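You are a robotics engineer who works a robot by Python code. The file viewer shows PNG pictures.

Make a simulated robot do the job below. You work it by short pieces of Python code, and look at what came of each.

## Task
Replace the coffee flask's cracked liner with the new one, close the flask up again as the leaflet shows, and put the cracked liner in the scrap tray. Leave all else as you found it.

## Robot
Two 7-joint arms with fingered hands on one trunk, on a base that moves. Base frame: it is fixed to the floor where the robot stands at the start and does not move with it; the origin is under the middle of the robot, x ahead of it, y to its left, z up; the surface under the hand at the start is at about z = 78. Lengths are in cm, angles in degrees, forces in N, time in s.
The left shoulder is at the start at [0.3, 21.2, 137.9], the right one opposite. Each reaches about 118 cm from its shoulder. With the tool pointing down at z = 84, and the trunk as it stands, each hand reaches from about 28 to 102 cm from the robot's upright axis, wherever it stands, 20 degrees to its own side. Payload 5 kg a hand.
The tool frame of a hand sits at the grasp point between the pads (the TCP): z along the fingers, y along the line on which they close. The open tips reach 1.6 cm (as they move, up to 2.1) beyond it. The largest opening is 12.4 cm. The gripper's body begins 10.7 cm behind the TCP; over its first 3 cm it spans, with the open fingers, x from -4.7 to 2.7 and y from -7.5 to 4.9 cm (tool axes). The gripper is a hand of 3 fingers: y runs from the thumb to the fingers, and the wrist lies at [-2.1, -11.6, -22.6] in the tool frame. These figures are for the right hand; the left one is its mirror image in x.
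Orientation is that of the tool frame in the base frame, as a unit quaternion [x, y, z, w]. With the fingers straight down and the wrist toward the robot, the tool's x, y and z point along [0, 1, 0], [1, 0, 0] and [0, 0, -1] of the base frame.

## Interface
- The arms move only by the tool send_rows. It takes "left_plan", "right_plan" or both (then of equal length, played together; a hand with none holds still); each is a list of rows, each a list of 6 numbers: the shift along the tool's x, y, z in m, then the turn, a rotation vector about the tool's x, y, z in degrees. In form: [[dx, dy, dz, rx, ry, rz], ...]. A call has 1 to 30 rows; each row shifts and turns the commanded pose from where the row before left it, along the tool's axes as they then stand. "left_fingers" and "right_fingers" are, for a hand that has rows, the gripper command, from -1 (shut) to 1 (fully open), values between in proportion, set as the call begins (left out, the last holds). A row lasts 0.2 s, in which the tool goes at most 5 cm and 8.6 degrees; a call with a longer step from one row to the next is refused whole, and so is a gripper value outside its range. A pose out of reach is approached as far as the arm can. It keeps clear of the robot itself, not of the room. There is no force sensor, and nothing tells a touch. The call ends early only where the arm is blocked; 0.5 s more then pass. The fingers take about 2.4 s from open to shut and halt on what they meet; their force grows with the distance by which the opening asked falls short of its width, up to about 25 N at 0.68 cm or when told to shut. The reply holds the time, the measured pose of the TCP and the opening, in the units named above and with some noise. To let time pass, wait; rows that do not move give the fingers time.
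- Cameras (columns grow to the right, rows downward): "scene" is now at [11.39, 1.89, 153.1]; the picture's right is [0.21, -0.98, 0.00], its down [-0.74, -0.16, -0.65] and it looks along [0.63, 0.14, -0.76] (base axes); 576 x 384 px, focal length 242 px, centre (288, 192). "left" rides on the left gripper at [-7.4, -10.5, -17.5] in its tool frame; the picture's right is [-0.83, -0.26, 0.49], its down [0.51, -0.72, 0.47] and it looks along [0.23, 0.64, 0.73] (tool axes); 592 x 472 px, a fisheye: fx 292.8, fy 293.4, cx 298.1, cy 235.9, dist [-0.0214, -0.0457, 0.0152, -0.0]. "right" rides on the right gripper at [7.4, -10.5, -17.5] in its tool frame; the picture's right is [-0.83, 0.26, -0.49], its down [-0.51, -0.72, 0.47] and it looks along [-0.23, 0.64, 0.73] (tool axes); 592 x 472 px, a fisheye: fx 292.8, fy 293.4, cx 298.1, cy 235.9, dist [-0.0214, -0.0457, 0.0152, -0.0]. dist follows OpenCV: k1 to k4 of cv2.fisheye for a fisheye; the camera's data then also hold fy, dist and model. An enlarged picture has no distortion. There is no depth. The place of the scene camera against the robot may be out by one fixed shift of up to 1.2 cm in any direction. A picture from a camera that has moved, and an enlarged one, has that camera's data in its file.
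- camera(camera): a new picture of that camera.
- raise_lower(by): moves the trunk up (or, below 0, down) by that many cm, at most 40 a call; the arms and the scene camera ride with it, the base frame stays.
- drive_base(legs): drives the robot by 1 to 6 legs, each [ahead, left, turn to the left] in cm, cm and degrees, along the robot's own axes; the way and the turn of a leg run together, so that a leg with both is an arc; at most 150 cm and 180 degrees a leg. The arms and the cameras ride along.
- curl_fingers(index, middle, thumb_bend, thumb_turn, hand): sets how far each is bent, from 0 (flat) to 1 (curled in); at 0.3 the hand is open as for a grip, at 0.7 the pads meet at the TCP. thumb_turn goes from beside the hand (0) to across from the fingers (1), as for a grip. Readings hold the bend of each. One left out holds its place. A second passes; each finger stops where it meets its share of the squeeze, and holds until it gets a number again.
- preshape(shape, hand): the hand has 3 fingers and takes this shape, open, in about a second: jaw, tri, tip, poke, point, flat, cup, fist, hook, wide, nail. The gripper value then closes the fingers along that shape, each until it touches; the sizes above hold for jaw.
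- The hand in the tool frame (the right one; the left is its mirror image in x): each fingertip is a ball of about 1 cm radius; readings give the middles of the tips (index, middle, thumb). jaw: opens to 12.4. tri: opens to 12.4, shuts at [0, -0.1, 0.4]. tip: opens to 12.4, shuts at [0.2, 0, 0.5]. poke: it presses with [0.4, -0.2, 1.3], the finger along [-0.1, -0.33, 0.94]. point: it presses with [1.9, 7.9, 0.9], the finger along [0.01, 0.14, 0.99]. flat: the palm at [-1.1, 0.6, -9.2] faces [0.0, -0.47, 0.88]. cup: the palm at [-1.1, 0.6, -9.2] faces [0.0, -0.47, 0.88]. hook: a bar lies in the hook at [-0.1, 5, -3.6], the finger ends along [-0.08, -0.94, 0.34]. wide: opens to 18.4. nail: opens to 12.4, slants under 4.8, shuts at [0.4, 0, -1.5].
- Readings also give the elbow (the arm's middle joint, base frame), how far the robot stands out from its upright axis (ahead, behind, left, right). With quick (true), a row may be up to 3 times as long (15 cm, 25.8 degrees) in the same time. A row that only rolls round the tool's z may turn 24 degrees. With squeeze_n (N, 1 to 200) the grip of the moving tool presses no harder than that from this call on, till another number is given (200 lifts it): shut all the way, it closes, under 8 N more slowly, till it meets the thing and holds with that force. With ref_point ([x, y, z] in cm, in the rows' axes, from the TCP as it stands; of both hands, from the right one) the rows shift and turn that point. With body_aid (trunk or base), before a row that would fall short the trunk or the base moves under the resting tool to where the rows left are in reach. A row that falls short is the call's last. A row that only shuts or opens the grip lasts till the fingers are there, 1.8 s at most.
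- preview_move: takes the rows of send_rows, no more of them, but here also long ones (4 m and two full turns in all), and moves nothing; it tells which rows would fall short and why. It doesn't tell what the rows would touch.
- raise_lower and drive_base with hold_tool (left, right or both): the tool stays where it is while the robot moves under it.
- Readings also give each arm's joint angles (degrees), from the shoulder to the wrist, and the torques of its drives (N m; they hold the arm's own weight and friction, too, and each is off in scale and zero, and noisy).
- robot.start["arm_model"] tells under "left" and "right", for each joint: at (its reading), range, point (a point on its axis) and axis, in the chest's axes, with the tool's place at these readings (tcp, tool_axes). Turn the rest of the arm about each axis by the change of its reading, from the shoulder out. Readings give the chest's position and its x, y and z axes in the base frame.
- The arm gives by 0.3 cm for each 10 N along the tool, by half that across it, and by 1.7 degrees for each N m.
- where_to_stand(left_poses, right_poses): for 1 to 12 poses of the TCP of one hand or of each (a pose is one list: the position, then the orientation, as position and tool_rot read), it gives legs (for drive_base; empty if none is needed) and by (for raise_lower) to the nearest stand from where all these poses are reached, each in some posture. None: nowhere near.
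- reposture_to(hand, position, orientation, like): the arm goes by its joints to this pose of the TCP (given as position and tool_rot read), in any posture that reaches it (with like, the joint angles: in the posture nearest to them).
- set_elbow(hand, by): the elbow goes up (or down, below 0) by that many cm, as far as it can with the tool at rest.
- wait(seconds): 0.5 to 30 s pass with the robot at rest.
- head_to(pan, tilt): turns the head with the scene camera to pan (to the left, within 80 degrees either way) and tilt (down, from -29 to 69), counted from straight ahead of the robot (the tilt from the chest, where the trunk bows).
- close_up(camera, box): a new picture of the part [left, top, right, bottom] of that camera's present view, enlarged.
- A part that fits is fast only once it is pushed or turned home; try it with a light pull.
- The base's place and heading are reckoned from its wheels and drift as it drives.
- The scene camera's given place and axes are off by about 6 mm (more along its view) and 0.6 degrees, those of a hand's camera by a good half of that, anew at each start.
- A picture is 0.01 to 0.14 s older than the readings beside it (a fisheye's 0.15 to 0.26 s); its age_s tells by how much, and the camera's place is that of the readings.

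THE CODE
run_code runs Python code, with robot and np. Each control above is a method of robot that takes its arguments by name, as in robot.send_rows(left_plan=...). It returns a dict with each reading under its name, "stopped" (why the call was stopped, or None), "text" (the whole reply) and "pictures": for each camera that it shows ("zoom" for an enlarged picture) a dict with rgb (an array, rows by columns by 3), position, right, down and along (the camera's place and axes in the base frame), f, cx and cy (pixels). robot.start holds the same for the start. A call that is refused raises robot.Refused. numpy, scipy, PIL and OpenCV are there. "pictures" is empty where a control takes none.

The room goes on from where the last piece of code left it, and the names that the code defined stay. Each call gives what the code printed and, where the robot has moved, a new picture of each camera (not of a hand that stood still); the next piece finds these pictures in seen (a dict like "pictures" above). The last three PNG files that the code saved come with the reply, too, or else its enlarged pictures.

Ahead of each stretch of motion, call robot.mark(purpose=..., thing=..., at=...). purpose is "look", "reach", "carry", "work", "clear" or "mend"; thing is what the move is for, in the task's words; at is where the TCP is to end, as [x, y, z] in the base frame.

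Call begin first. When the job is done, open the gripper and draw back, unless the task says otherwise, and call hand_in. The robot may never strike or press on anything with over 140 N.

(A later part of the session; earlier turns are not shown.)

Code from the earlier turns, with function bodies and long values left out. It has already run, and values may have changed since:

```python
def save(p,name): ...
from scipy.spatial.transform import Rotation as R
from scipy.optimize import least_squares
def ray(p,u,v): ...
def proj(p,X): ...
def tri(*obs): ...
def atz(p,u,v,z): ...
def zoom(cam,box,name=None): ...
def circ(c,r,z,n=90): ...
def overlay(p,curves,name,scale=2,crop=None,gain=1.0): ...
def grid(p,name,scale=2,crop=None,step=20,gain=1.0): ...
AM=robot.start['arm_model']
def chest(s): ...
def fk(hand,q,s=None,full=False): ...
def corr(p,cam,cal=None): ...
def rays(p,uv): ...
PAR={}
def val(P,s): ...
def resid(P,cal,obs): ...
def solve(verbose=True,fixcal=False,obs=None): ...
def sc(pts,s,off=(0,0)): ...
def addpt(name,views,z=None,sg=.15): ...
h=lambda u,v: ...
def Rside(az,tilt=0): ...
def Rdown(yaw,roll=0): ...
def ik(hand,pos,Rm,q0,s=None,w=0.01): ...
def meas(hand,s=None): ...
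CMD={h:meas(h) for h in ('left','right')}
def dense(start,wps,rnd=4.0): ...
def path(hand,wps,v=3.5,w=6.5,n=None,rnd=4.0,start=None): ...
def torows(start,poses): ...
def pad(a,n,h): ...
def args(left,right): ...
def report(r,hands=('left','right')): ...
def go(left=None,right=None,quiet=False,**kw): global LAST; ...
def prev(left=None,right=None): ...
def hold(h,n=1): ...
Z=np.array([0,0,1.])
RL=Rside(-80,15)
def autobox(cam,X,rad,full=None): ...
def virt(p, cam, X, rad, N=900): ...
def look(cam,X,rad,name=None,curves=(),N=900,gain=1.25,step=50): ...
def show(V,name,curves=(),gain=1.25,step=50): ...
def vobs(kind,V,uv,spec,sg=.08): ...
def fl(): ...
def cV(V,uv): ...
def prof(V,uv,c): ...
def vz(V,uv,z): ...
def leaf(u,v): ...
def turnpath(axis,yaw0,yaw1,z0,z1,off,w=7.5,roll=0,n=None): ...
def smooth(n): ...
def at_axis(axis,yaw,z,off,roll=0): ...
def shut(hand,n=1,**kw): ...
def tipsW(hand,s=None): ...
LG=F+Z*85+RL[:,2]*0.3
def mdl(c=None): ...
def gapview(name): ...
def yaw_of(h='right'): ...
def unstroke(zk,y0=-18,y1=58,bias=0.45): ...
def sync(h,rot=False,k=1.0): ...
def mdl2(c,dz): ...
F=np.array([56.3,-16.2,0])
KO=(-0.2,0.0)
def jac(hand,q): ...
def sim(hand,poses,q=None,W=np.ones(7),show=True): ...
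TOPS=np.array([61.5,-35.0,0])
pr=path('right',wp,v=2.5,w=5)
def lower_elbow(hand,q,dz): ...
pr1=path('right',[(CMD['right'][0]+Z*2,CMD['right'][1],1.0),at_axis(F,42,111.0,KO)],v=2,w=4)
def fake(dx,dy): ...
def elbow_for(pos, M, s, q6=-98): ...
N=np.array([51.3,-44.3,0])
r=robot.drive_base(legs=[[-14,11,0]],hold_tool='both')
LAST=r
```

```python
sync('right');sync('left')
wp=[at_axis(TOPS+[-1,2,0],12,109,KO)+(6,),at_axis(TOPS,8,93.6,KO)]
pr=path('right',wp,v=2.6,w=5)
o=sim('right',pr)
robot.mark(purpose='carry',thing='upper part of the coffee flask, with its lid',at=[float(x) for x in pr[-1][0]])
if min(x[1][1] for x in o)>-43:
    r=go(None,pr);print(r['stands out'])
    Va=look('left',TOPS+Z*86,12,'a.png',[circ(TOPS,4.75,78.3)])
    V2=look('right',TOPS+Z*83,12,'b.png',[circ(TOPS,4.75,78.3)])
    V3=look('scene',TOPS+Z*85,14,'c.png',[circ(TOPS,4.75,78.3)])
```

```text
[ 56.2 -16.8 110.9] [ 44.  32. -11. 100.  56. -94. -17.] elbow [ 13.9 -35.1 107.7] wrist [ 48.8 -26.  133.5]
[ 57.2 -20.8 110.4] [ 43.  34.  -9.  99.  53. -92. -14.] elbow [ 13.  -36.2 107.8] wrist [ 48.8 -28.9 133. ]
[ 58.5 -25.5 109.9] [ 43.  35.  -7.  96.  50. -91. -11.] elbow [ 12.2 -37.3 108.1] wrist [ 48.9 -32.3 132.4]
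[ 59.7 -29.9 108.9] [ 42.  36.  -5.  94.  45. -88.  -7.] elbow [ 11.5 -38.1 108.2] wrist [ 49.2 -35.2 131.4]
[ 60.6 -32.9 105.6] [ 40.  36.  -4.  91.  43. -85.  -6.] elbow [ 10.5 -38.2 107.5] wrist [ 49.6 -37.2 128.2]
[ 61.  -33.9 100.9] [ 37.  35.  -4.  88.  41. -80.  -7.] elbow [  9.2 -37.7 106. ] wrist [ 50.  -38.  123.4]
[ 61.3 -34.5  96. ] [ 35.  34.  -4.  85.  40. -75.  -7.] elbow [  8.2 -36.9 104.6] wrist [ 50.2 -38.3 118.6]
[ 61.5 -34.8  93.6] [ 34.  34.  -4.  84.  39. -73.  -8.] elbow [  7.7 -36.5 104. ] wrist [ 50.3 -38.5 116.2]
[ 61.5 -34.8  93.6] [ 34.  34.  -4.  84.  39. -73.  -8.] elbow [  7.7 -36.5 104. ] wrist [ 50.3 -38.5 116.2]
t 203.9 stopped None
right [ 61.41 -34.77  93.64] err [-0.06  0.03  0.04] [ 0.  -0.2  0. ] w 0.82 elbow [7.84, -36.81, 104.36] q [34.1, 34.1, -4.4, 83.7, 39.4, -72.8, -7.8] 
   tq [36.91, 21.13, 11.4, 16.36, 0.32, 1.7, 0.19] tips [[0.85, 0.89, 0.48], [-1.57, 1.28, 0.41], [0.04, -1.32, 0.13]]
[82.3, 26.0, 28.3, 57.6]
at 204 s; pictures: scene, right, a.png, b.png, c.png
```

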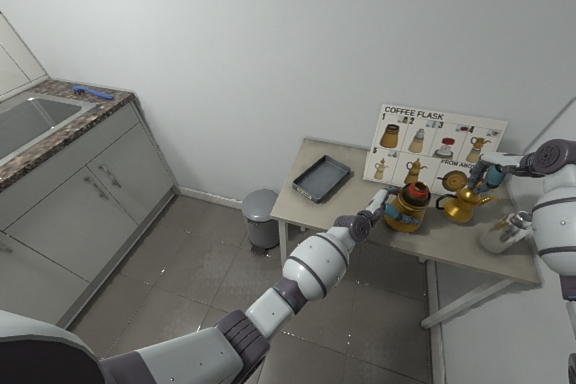

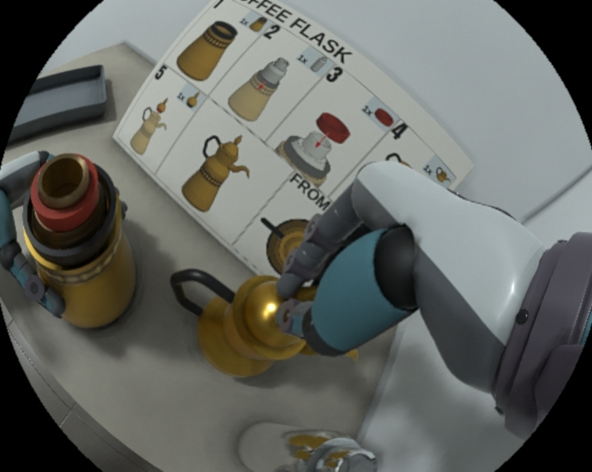

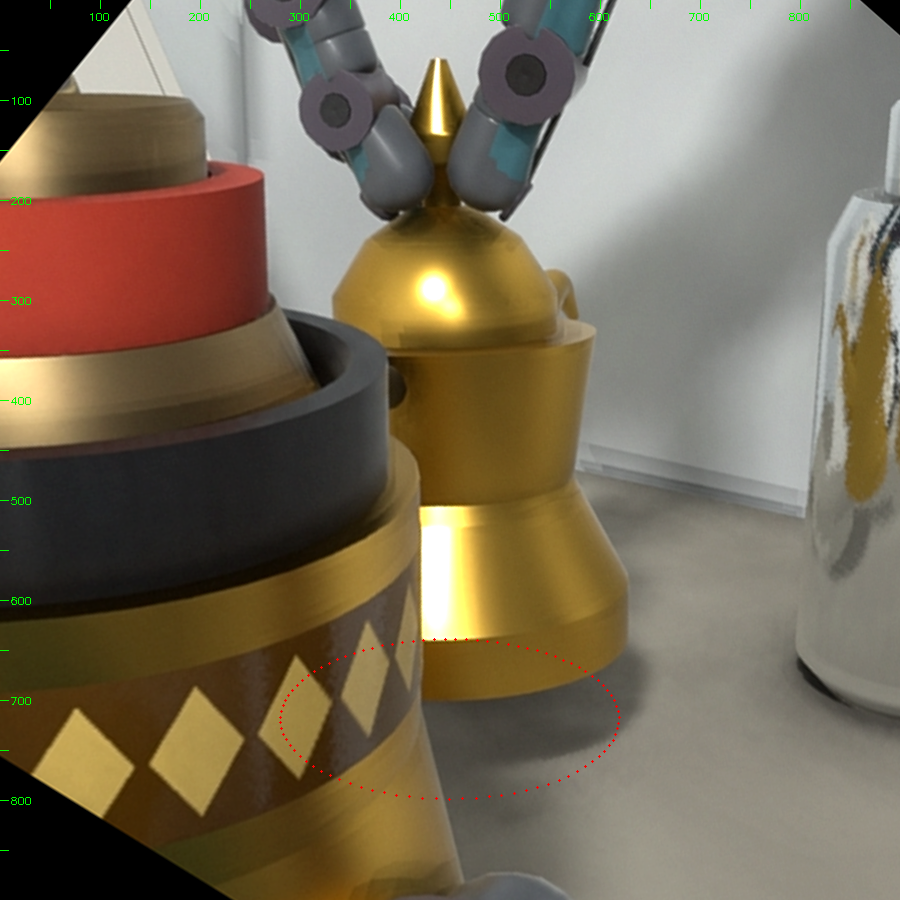

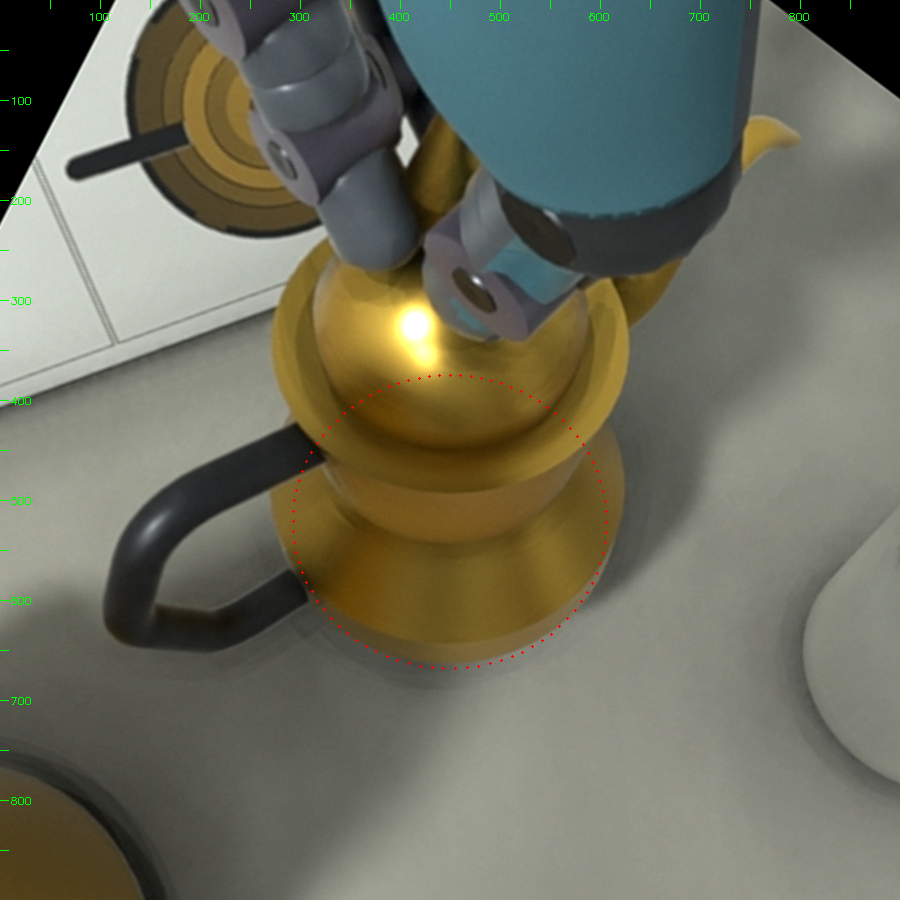

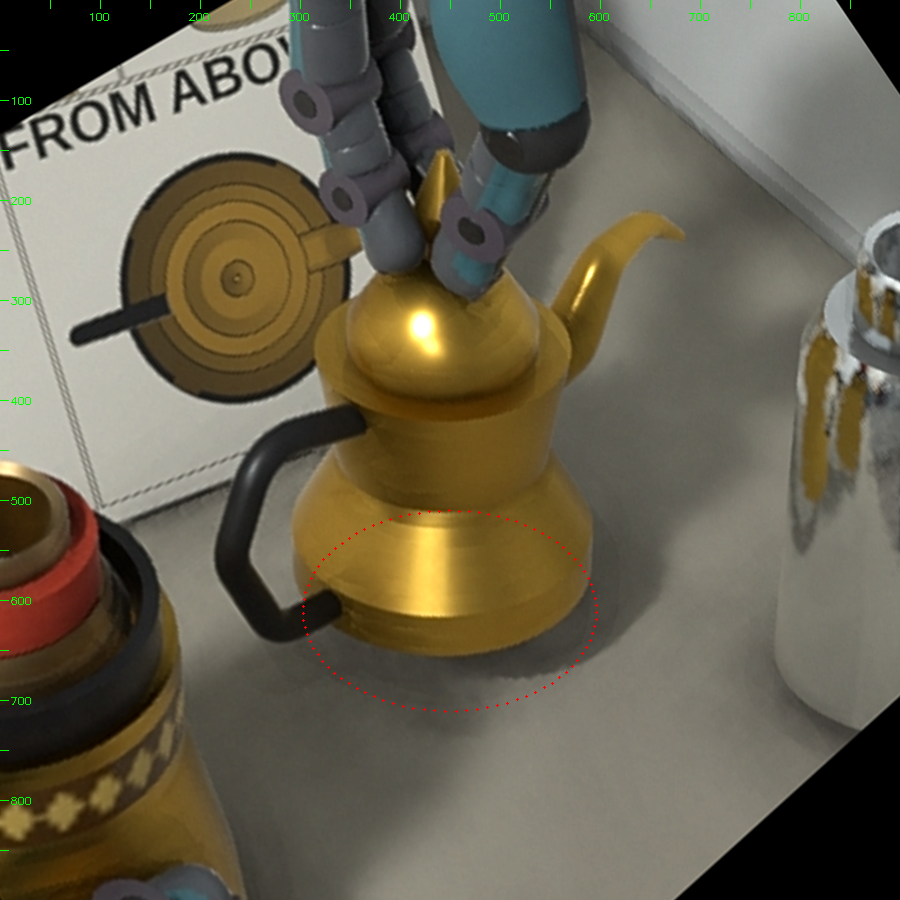

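```python
robot.mark(purpose='carry',thing='upper part of the coffee flask, with its lid',at=[float(x) for x in at_axis(TOPS,8,91.3,KO)[0]])
r=go(None,path('right',[at_axis(TOPS,8,91.3,KO)],n=4))
Va=look('left',TOPS+Z*83,9,'a.png',[circ(TOPS,4.75,78.3)])
VR=look('right',F+Z*92,7,'b.png',mdl())
VL=look('left',F+Z*92,7,'c.png',mdl())
```

```text
t 205.2 stopped None
right [ 61.52 -34.86  91.34] err [ 0.05 -0.06  0.04] [ 0.  -0.2  0. ] w 0.82 elbow [7.17, -36.41, 103.4] q [33.1, 33.5, -4.7, 82.3, 39.0, -70.6, -8.5] 
   tq [37.1, 20.89, 11.4, 16.27, 0.35, 1.71, 0.18] tips [[0.85, 0.89, 0.48], [-1.57, 1.28, 0.41], [0.04, -1.32, 0.13]]
at 205 s; pictures: scene, right, a.png, b.png, c.png
```

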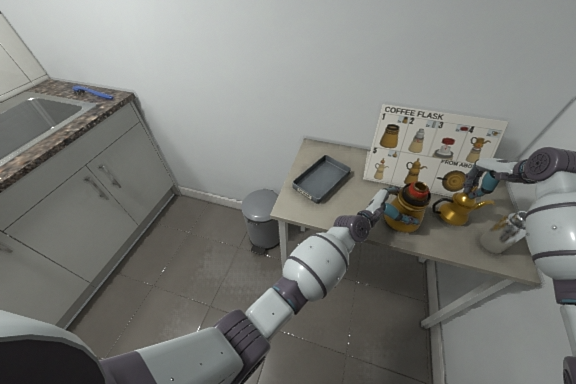

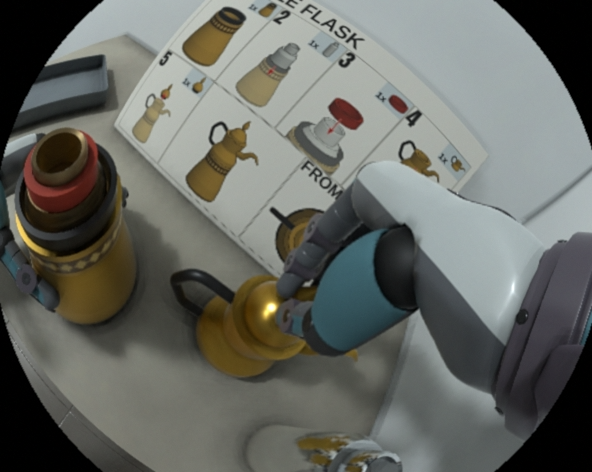

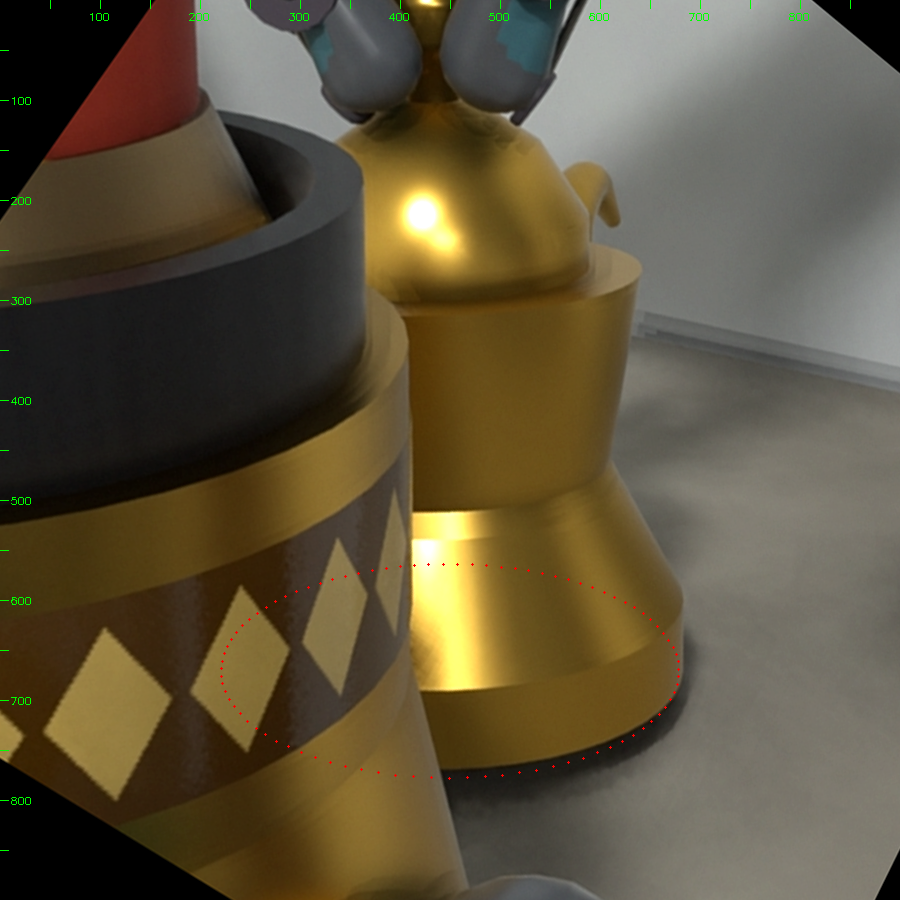

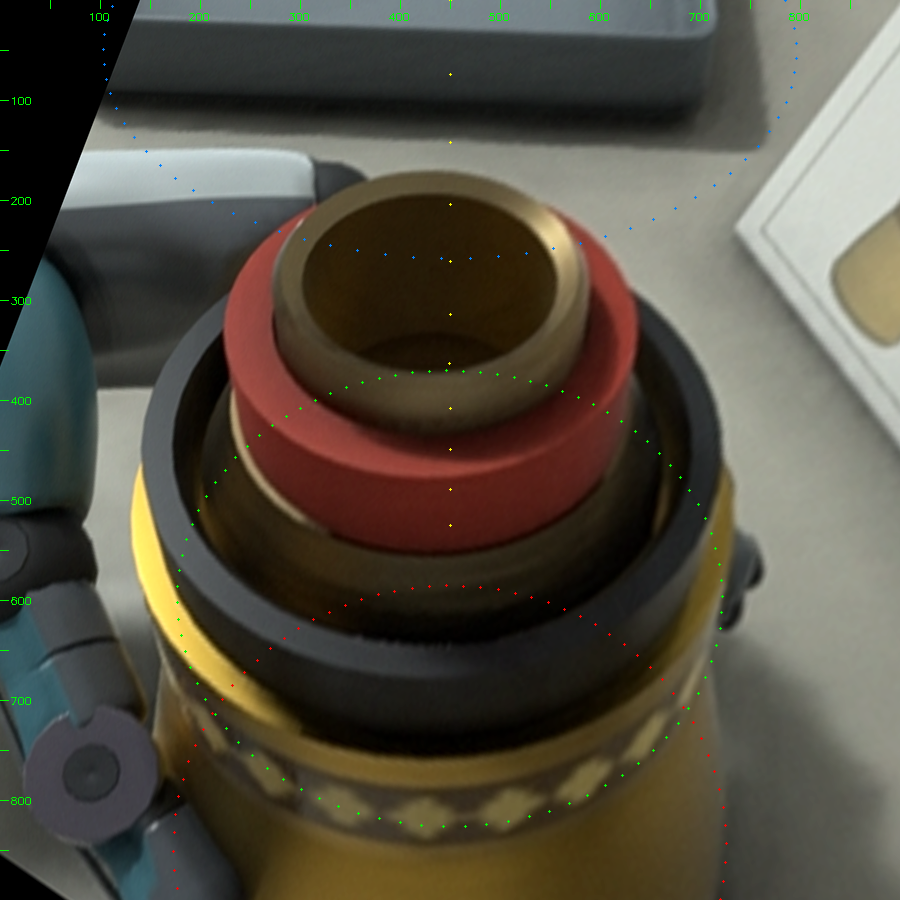

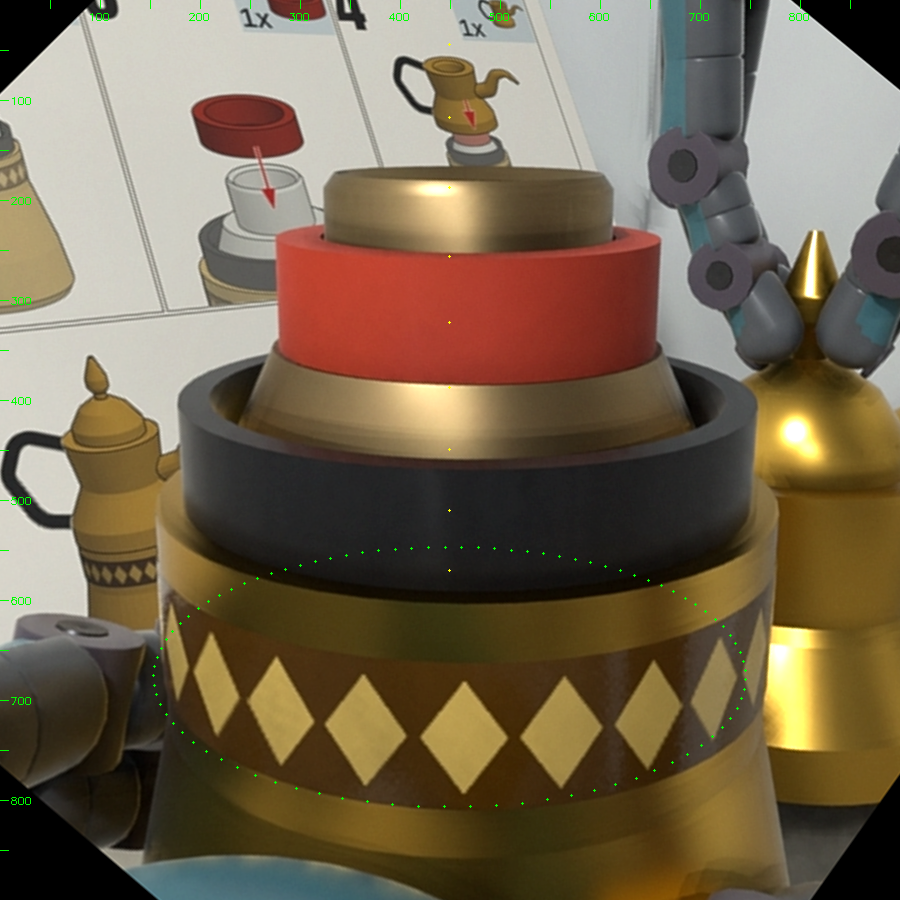

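```python
r=go(None,path('right',[at_axis(TOPS,8,90.9,KO)],n=2))
PAR.update(kx=56.1,ky=-16.3,kzt=95.3,kri=1.7,kro=2.0,rzt=94.3,rro=2.7,rzb=92.8,czt=92.3,cro=4.3,cri=3.8,bzt=90.8)
o4=[vobs('cyl',VL,[(324,210),(613,210)],('kx','ky','kro')),vobs('cyl',VL,[(277,260),(660,260)],('kx','ky','rro')),
vobs('circ',VL,[(468,253),(350,249),(590,250)],('kx','ky','rzt','rro')),vobs('circ',VL,[(468,384),(340,375),(600,376)],('kx','ky','rzb','rro')),
vobs('cyl',VL,[(179,410),(757,410)],('kx','ky','cro')),vobs('circ',VL,[(468,467),(300,455),(640,456)],('kx','ky','czt','cro')),
vobs('cyl',VL,[(209,403),(722,403)],('kx','ky','cri')),vobs('circ',VL,[(468,603),(300,585),(640,585)],('kx','ky','bzt','frs')),
vobs('cyl',VL,[(158,520),(778,520)],('kx','ky','frs')),
vobs('circ',VR,[(303,283),(430,193),(557,283),(430,371)],('kx','ky','kzt','kri')),vobs('cyl',VR,[(273,310),(590,310)],('kx','ky','kro')),
vobs('circ',VR,[(224,325),(638,325),(430,477)],('kx','ky','rzt','rro')),vobs('circ',VR,[(430,552),(330,532),(530,533)],('kx','ky','rzb','rro')),
vobs('circ',VR,[(141,445),(721,445),(430,678)],('kx','ky','czt','cro')),vobs('circ',VR,[(174,445),(690,445),(430,642)],('kx','ky','czt','cri')),
vobs('circ',VR,[(430,759),(300,733),(560,735)],('kx','ky','bzt','frs'))]
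solve(fixcal=True,obs=o4)
Va=look('left',TOPS+Z*83,9,'a.png',[circ(TOPS,4.75,78.3)])
VN=look('left',N+Z*87,10,'b.png',[circ(N,3.5,78.5),circ(N,2,PAR['nzt']),circ(N,2.9,PAR['nzs'])])
VB=look('right',F+Z*82,9,'c.png',mdl())
```

```text
t 206.1 stopped None
right [ 61.51 -34.79  91.09] err [0.04 0.01 0.19] [ 0.  -0.2  0. ] w 0.83 elbow [7.49, -36.27, 103.37] q [33.1, 33.3, -4.8, 82.0, 38.9, -70.2, -8.6] 
   tq [35.53, 21.06, 10.96, 15.65, 0.24, 1.53, 0.18] tips [[0.85, 0.89, 0.48], [-1.57, 1.28, 0.41], [0.04, -1.32, 0.13]]
bzt=91.52±0.06, cri=3.83±0.04, cro=4.30±0.04, czt=93.04±0.05, frs=4.74±0.05, kri=1.69±0.05, kro=2.12±0.04, kx=55.98±0.02, ky=-16.27±0.03, kzt=95.92±0.08, rro=2.71±0.04, rzb=92.89±0.06, rzt=95.37±0.05
{'scene': [0.32, 0.26, 0.32, 0.52, -0.69, 0.34], 'right': [0.26, -0.38, -0.24, 0.19, 0.22, -0.27], 'left': [0.21, 0.17, -0.68, 0.09, -0.47, 0.09]}
rms cm [0.02, 0.08, 0.02, 0.24, 0.01, 0.03, 0.04, 0.03, 0.05, 0.01, 0.02, 0.14, 0.25, 0.07, 0.03, 0.05]
at 206 s; pictures: scene, a.png, b.png, c.png
```

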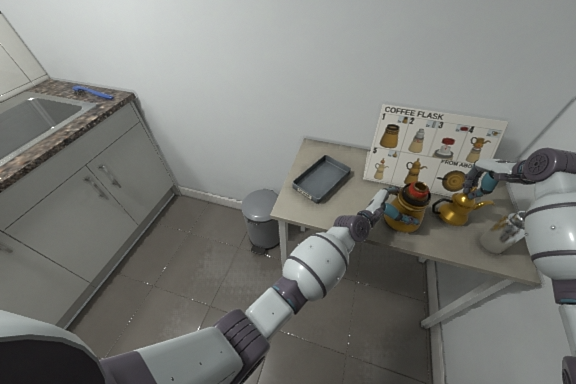

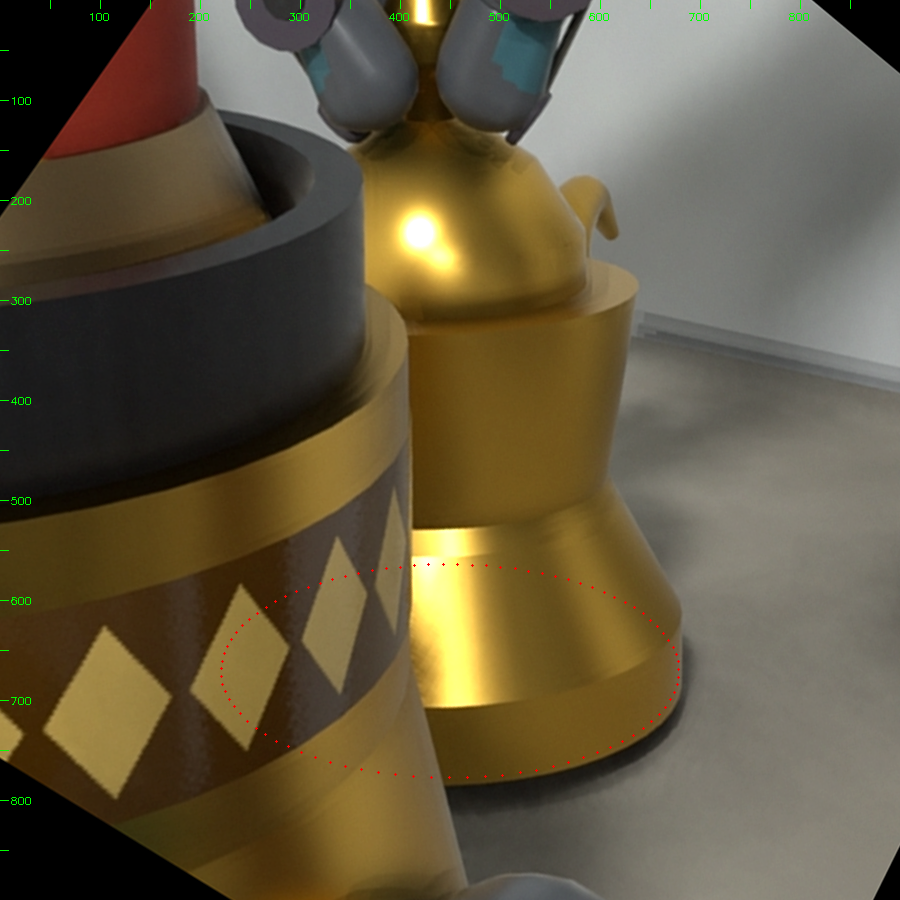

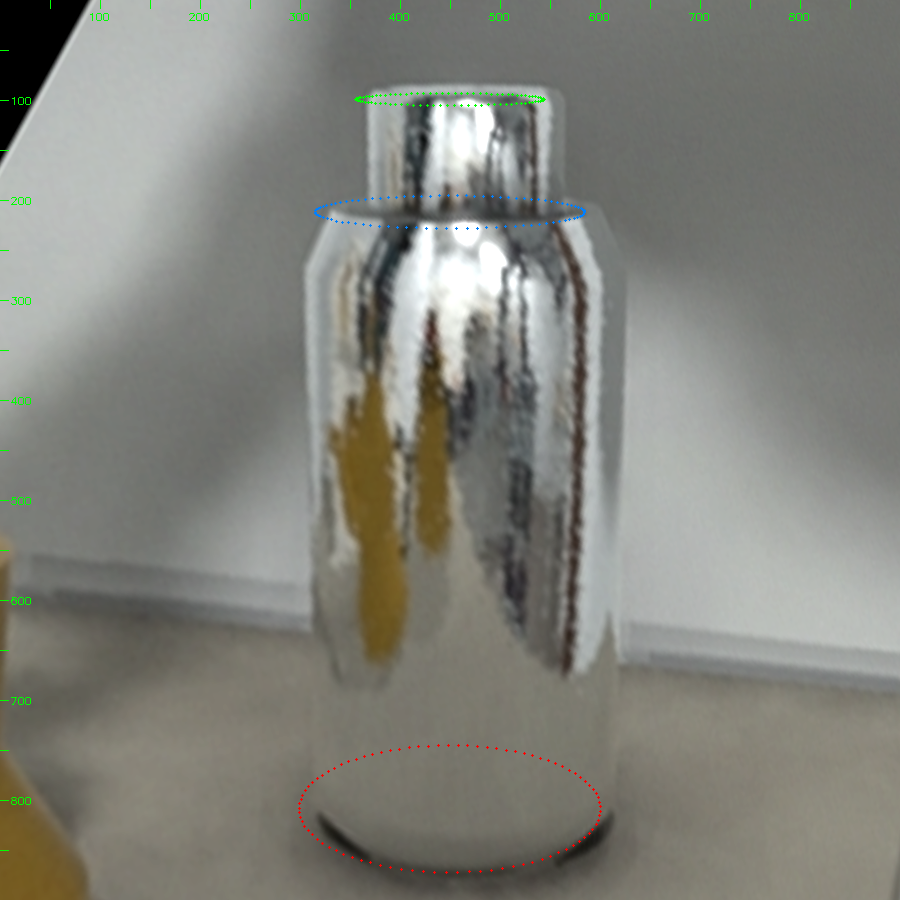

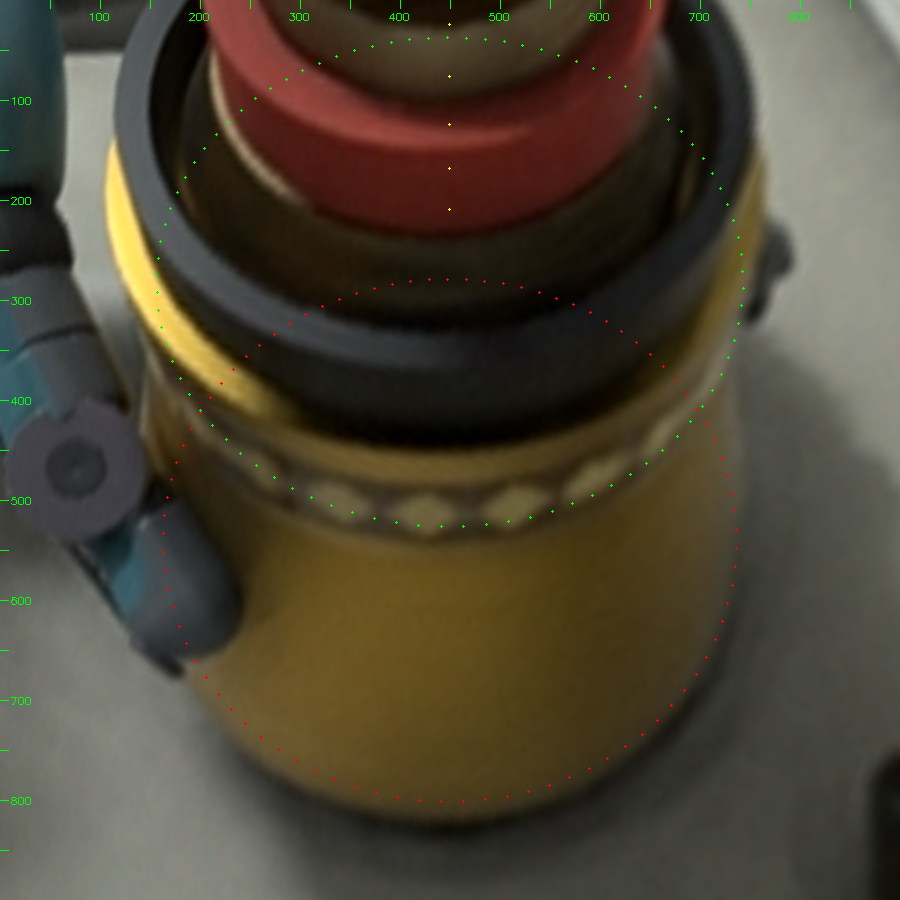

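```python
TOP_TCP=meas('right')
F=np.array([56.02,-16.3,0]);RO=(-0.3,-0.06)
robot.mark(purpose='clear',thing='upper part of the coffee flask',at=[float(x) for x in at_axis(TOPS,8,97,KO)[0]])
r=go(None,[at_axis(TOPS,8,91.05,KO)],right_fingers=-0.45,quiet=True)
pr=path('right',[at_axis(TOPS,8,100.5,KO)+(4,),at_axis(F,15,100.5,RO)+(2.5,),at_axis(F,15,97.3,RO)],v=3.2)
robot.mark(purpose='reach',thing='red sealing ring',at=[float(x) for x in pr[-1][0]])
r=go(None,pr,right_fingers=0.25)
def mk(c=None,dz=0):
    c=F if c is None else c;return [circ(c,2.71,95.15+dz),circ(c,1.7,96.15+dz),circ(c,4.3,92.65+dz),np.array([[c[0],c[1],z] for z in range(90,102)])]
VR=look('right',F+Z*95,7,'a.png',mk())
VL=look('left',F+Z*95,7,'b.png',mk())
print(proj(VL,tipsW('right')).round(),proj(VR,tipsW('right')).round())
```

```text
t 209.7 stopped None
right [ 56.11 -15.92  97.38] err [0.11 0.07 0.08] [0.1 0.1 0.1] w 7.56 elbow [7.3, -32.29, 100.59] q [31.5, 28.5, -12.2, 103.2, 33.5, -82.7, 3.7] 
   tq [33.07, 13.23, 10.8, 14.3, 0.06, 1.45, 0.11] tips [[0.79, 4.83, 0.47], [-1.47, 4.84, 0.51], [0.0, -4.86, 0.31]]
[[162. 325.]
 [252. 325.]
 [739. 318.]] [[194. 210.]
 [312. 146.]
 [651. 615.]]
at 210 s; pictures: scene, right, a.png, b.png
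```

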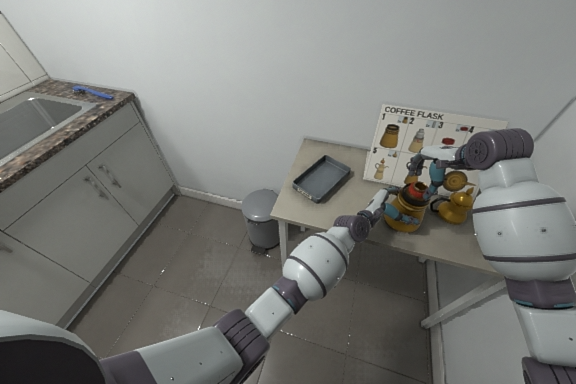

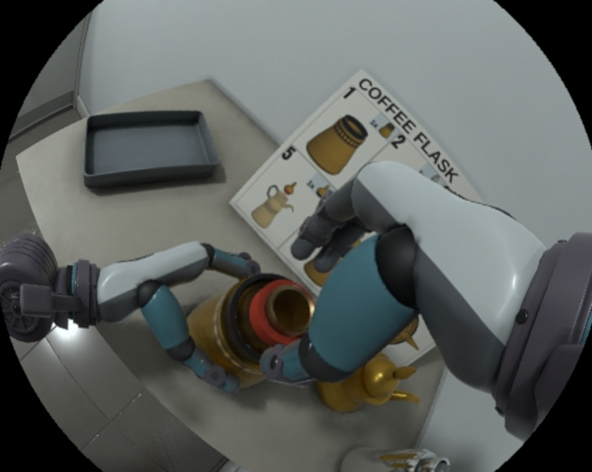

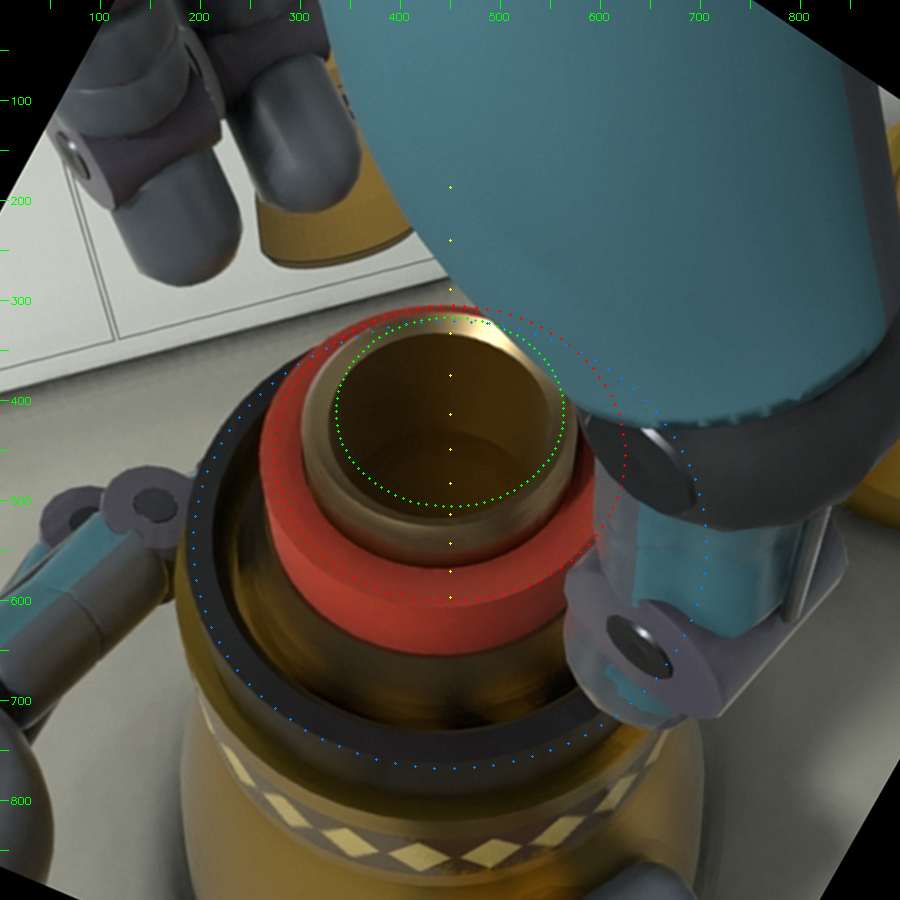

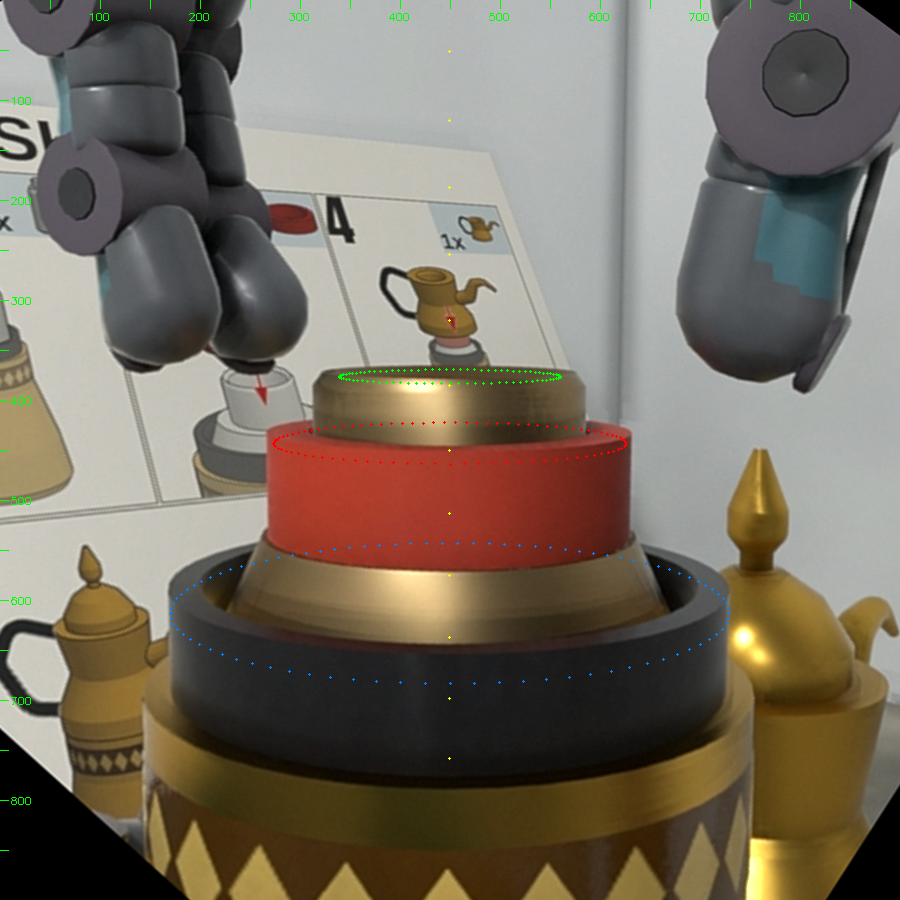

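```python
F=np.array([55.86,-16.16,0])
robot.mark(purpose='reach',thing='red sealing ring',at=[float(x) for x in at_axis(F,15,95.1,RO)[0]])
r=go(None,path('right',[at_axis(F,15,95.1,RO)],n=3),quiet=True)
r=go(None,hold('right',1),right_fingers=-1,squeeze_n=200)
VL=look('left',F+Z*95,7,'a.png',mk())
RING_TCP=meas('right')
robot.mark(purpose='work',thing='red sealing ring',at=[float(x) for x in at_axis(F,15,96.1,RO)[0]])
r=go(None,path('right',[at_axis(F,15,96.1,RO)],n=3))
VL=look('left',F+Z*95,7,'b.png',mk())
```

```text
t 212.8 stopped None
right [ 55.94 -15.95  94.99] err [ 0.1  -0.1  -0.11] [0.  0.  0.1] w 4.52 elbow [5.87, -32.17, 100.11] q [29.8, 28.3, -12.3, 102.3, 32.9, -80.2, 3.1] 
   tq [32.07, 13.36, 10.33, 14.36, 0.11, 1.3, 0.14] tips [[0.89, 3.08, 0.5], [-1.64, 3.25, 0.48], [-0.01, -3.49, 0.3]]
t 214.2 stopped None
right [ 55.82 -15.84  96.08] err [-0.02  0.01 -0.02] [0.  0.  0.1] w 4.48 elbow [6.47, -32.23, 100.41] q [30.5, 28.4, -12.3, 102.8, 33.1, -81.3, 3.5] 
   tq [32.13, 13.13, 10.23, 13.94, 0.08, 1.38, 0.15] tips [[0.89, 3.08, 0.5], [-1.64, 3.25, 0.48], [-0.01, -3.49, 0.3]]
at 214 s; pictures: scene, right, a.png, b.png
```

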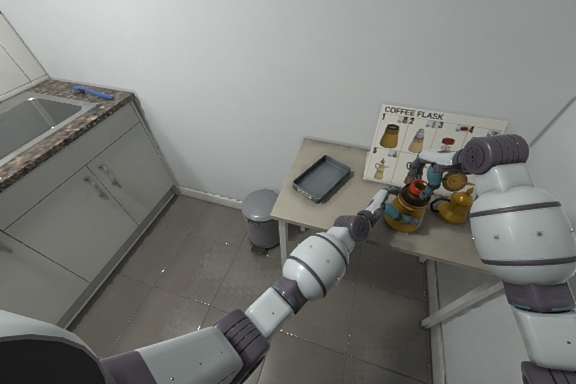

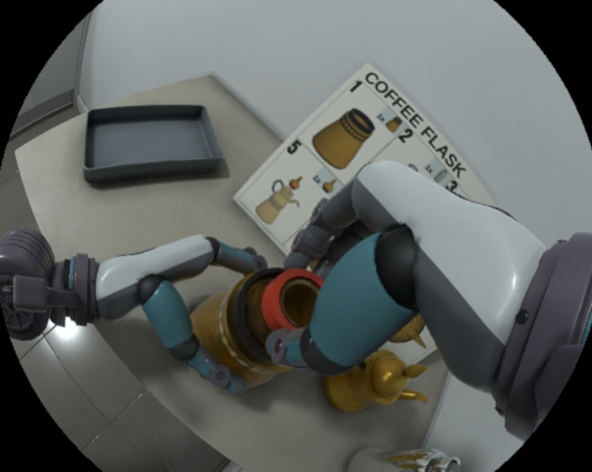

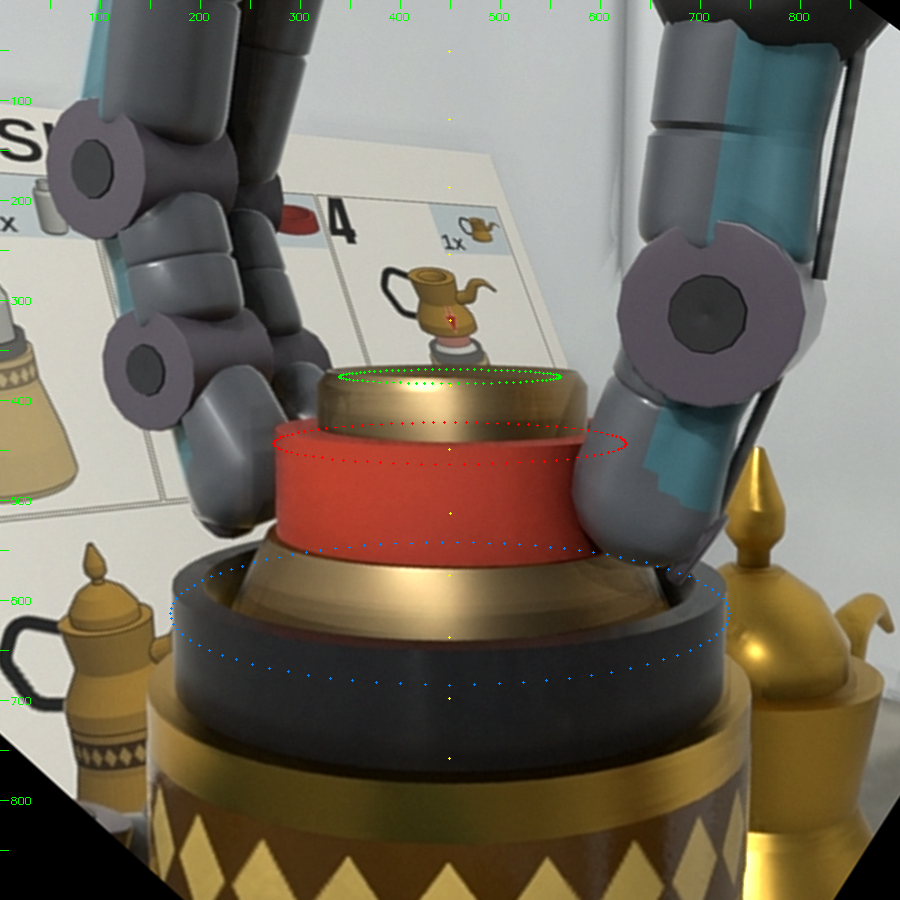

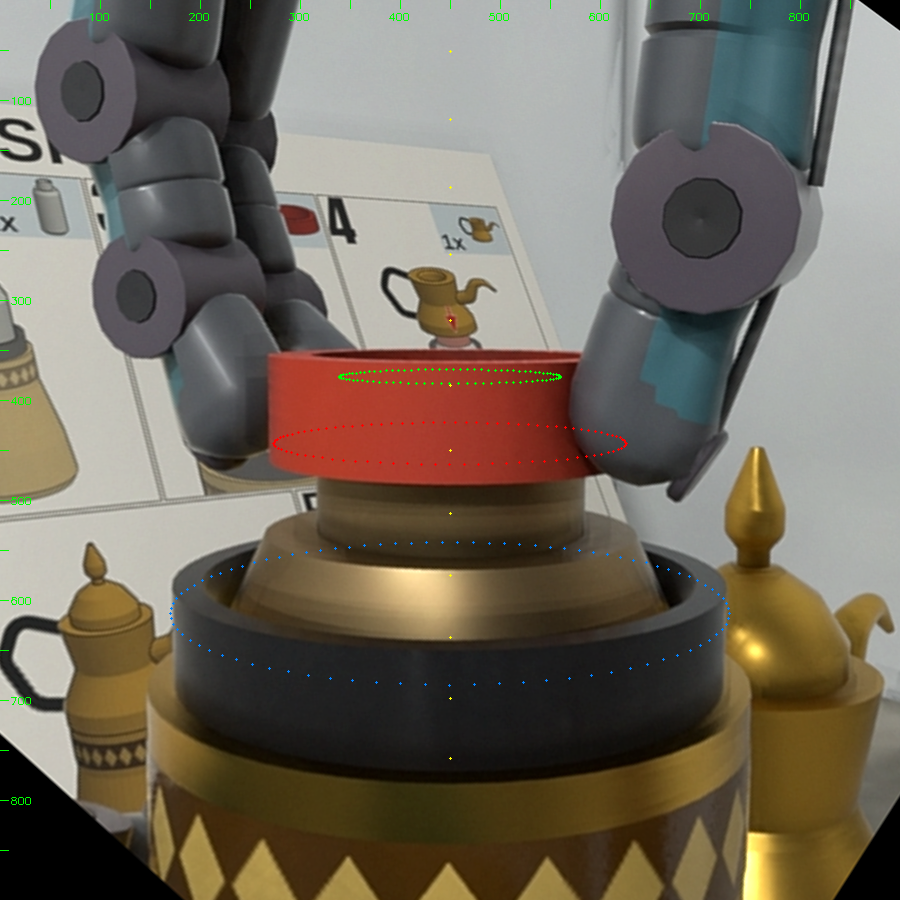

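```python
RS=np.array([47.6,-30.3,0])
pr=path('right',[at_axis(F,15,99.5,RO)+(1.5,),at_axis(RS,15,97,RO)+(7,),at_axis(RS,15,80.4,RO)],v=3.2)
o=sim('right',pr,show=False);print(min(x[1][1] for x in o),o[-1])
robot.mark(purpose='carry',thing='red sealing ring',at=[float(x) for x in at_axis(RS,15,79.7,RO)[0]])
r=go(None,pr);print(r['stands out'])
VL=look('left',RS+Z*80,6,'a.png',[circ(RS,2.71,78.1)])
r=go(None,path('right',[at_axis(RS,15,79.7,RO)],n=2))
VL=look('left',RS+Z*80,6,'b.png',[circ(RS,2.71,78.1)])
```

```text
-39.57138934059302 (array([ 11.30633936,  33.68373984,  -0.98405277,  96.68529048,  41.20551872, -63.20297031, -11.53947979]), array([ -7.10961977, -36.54687204,  98.547812  ]), array([ 36.94858801, -35.05498066, 102.95154029]))
t 217.4 stopped None
right [ 47.84 -29.84  80.39] err [ 0.26  0.15 -0.01] [0.1 0.1 0.1] w 4.48 elbow [-6.76, -35.95, 98.36] q [11.5, 33.4, -0.9, 96.5, 41.2, -63.6, -11.8] 
   tq [22.27, 21.39, 11.51, 15.33, 0.28, 1.38, 0.12] tips [[0.89, 3.08, 0.5], [-1.64, 3.25, 0.48], [0.1, -3.52, 0.4]]
[78.6, 26.0, 28.3, 56.2]
t 218.1 stopped None
right [ 47.85 -29.83  79.72] err [0.27 0.16 0.02] [0.  0.  0.1] w 4.48 elbow [-6.8, -35.98, 98.16] q [11.3, 33.2, -1.1, 95.9, 41.1, -62.8, -12.2] 
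   tq [22.2, 21.7, 11.08, 15.38, 0.3, 1.28, 0.16] tips [[0.89, 3.08, 0.5], [-1.64, 3.25, 0.48], [0.1, -3.52, 0.4]]
at 218 s; pictures: scene, right, a.png, b.png
```

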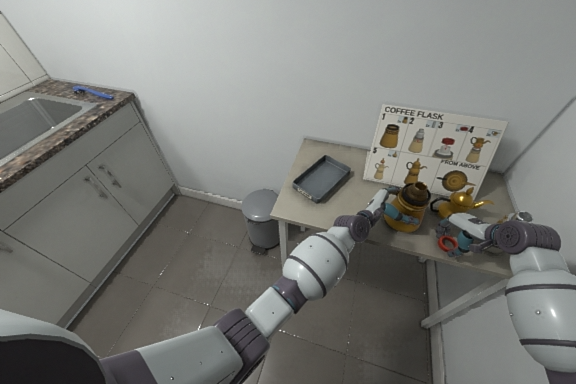

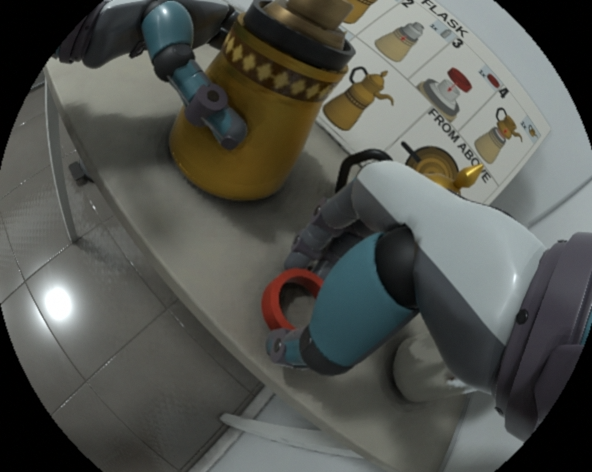

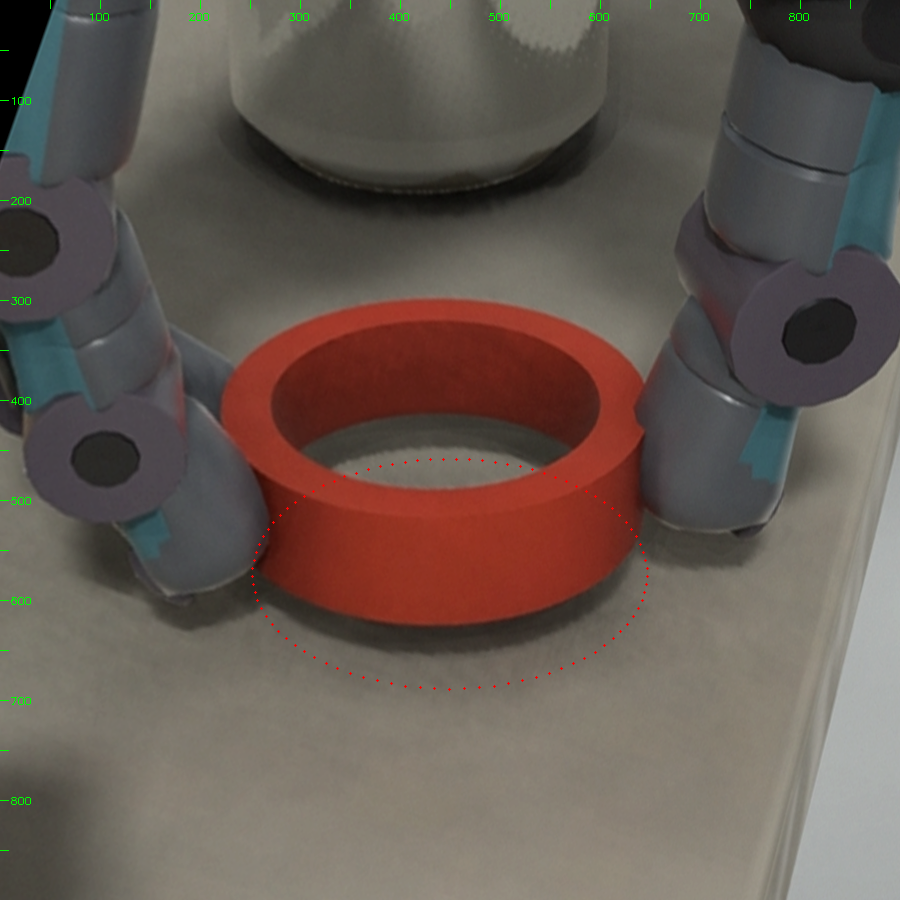

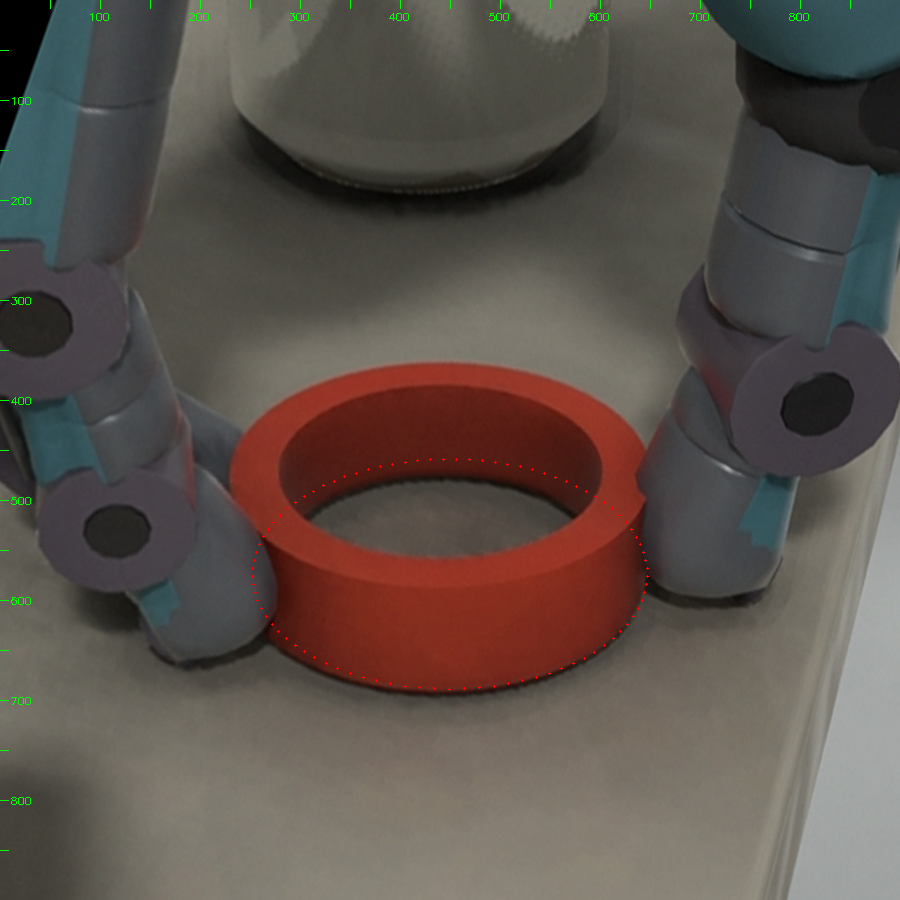

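```python
RING_AT=meas('right');RING_CMD=CMD['right']
robot.mark(purpose='clear',thing='red sealing ring',at=[float(x) for x in at_axis(RS,15,84,RO)[0]])
r=go(None,[at_axis(RS,15,79.62,RO)],right_fingers=0.1,quiet=True)
pr=path('right',[at_axis(RS,15,99,RO)+(8,),at_axis(F,15,100.5,RO)+(2.5,),at_axis(F,15,95.5,RO)],v=3.6)
robot.mark(purpose='reach',thing='cracked liner',at=[float(x) for x in pr[-1][0]])
r=go(None,pr)
VR=look('right',F+Z*95,7,'a.png',mk())
VL=look('left',F+Z*95,7,'b.png',mk())
VG=look('left',RS+Z*79,6,'c.png',[circ(RS,2.71,78.1)])
```

```text
t 222.8 stopped None
right [ 55.91 -15.6   95.4 ] err [ 0.07  0.25 -0.1 ] [0.1 0.1 0.1] w 6.85 elbow [5.94, -32.15, 100.24] q [30.2, 28.5, -12.8, 102.6, 33.0, -80.6, 3.8] 
   tq [32.32, 14.33, 10.91, 14.18, 0.04, 1.42, 0.12] tips [[0.76, 4.43, 0.45], [-1.52, 4.44, 0.47], [0.03, -4.46, 0.27]]
at 223 s; pictures: scene, right, a.png, b.png, c.png
```

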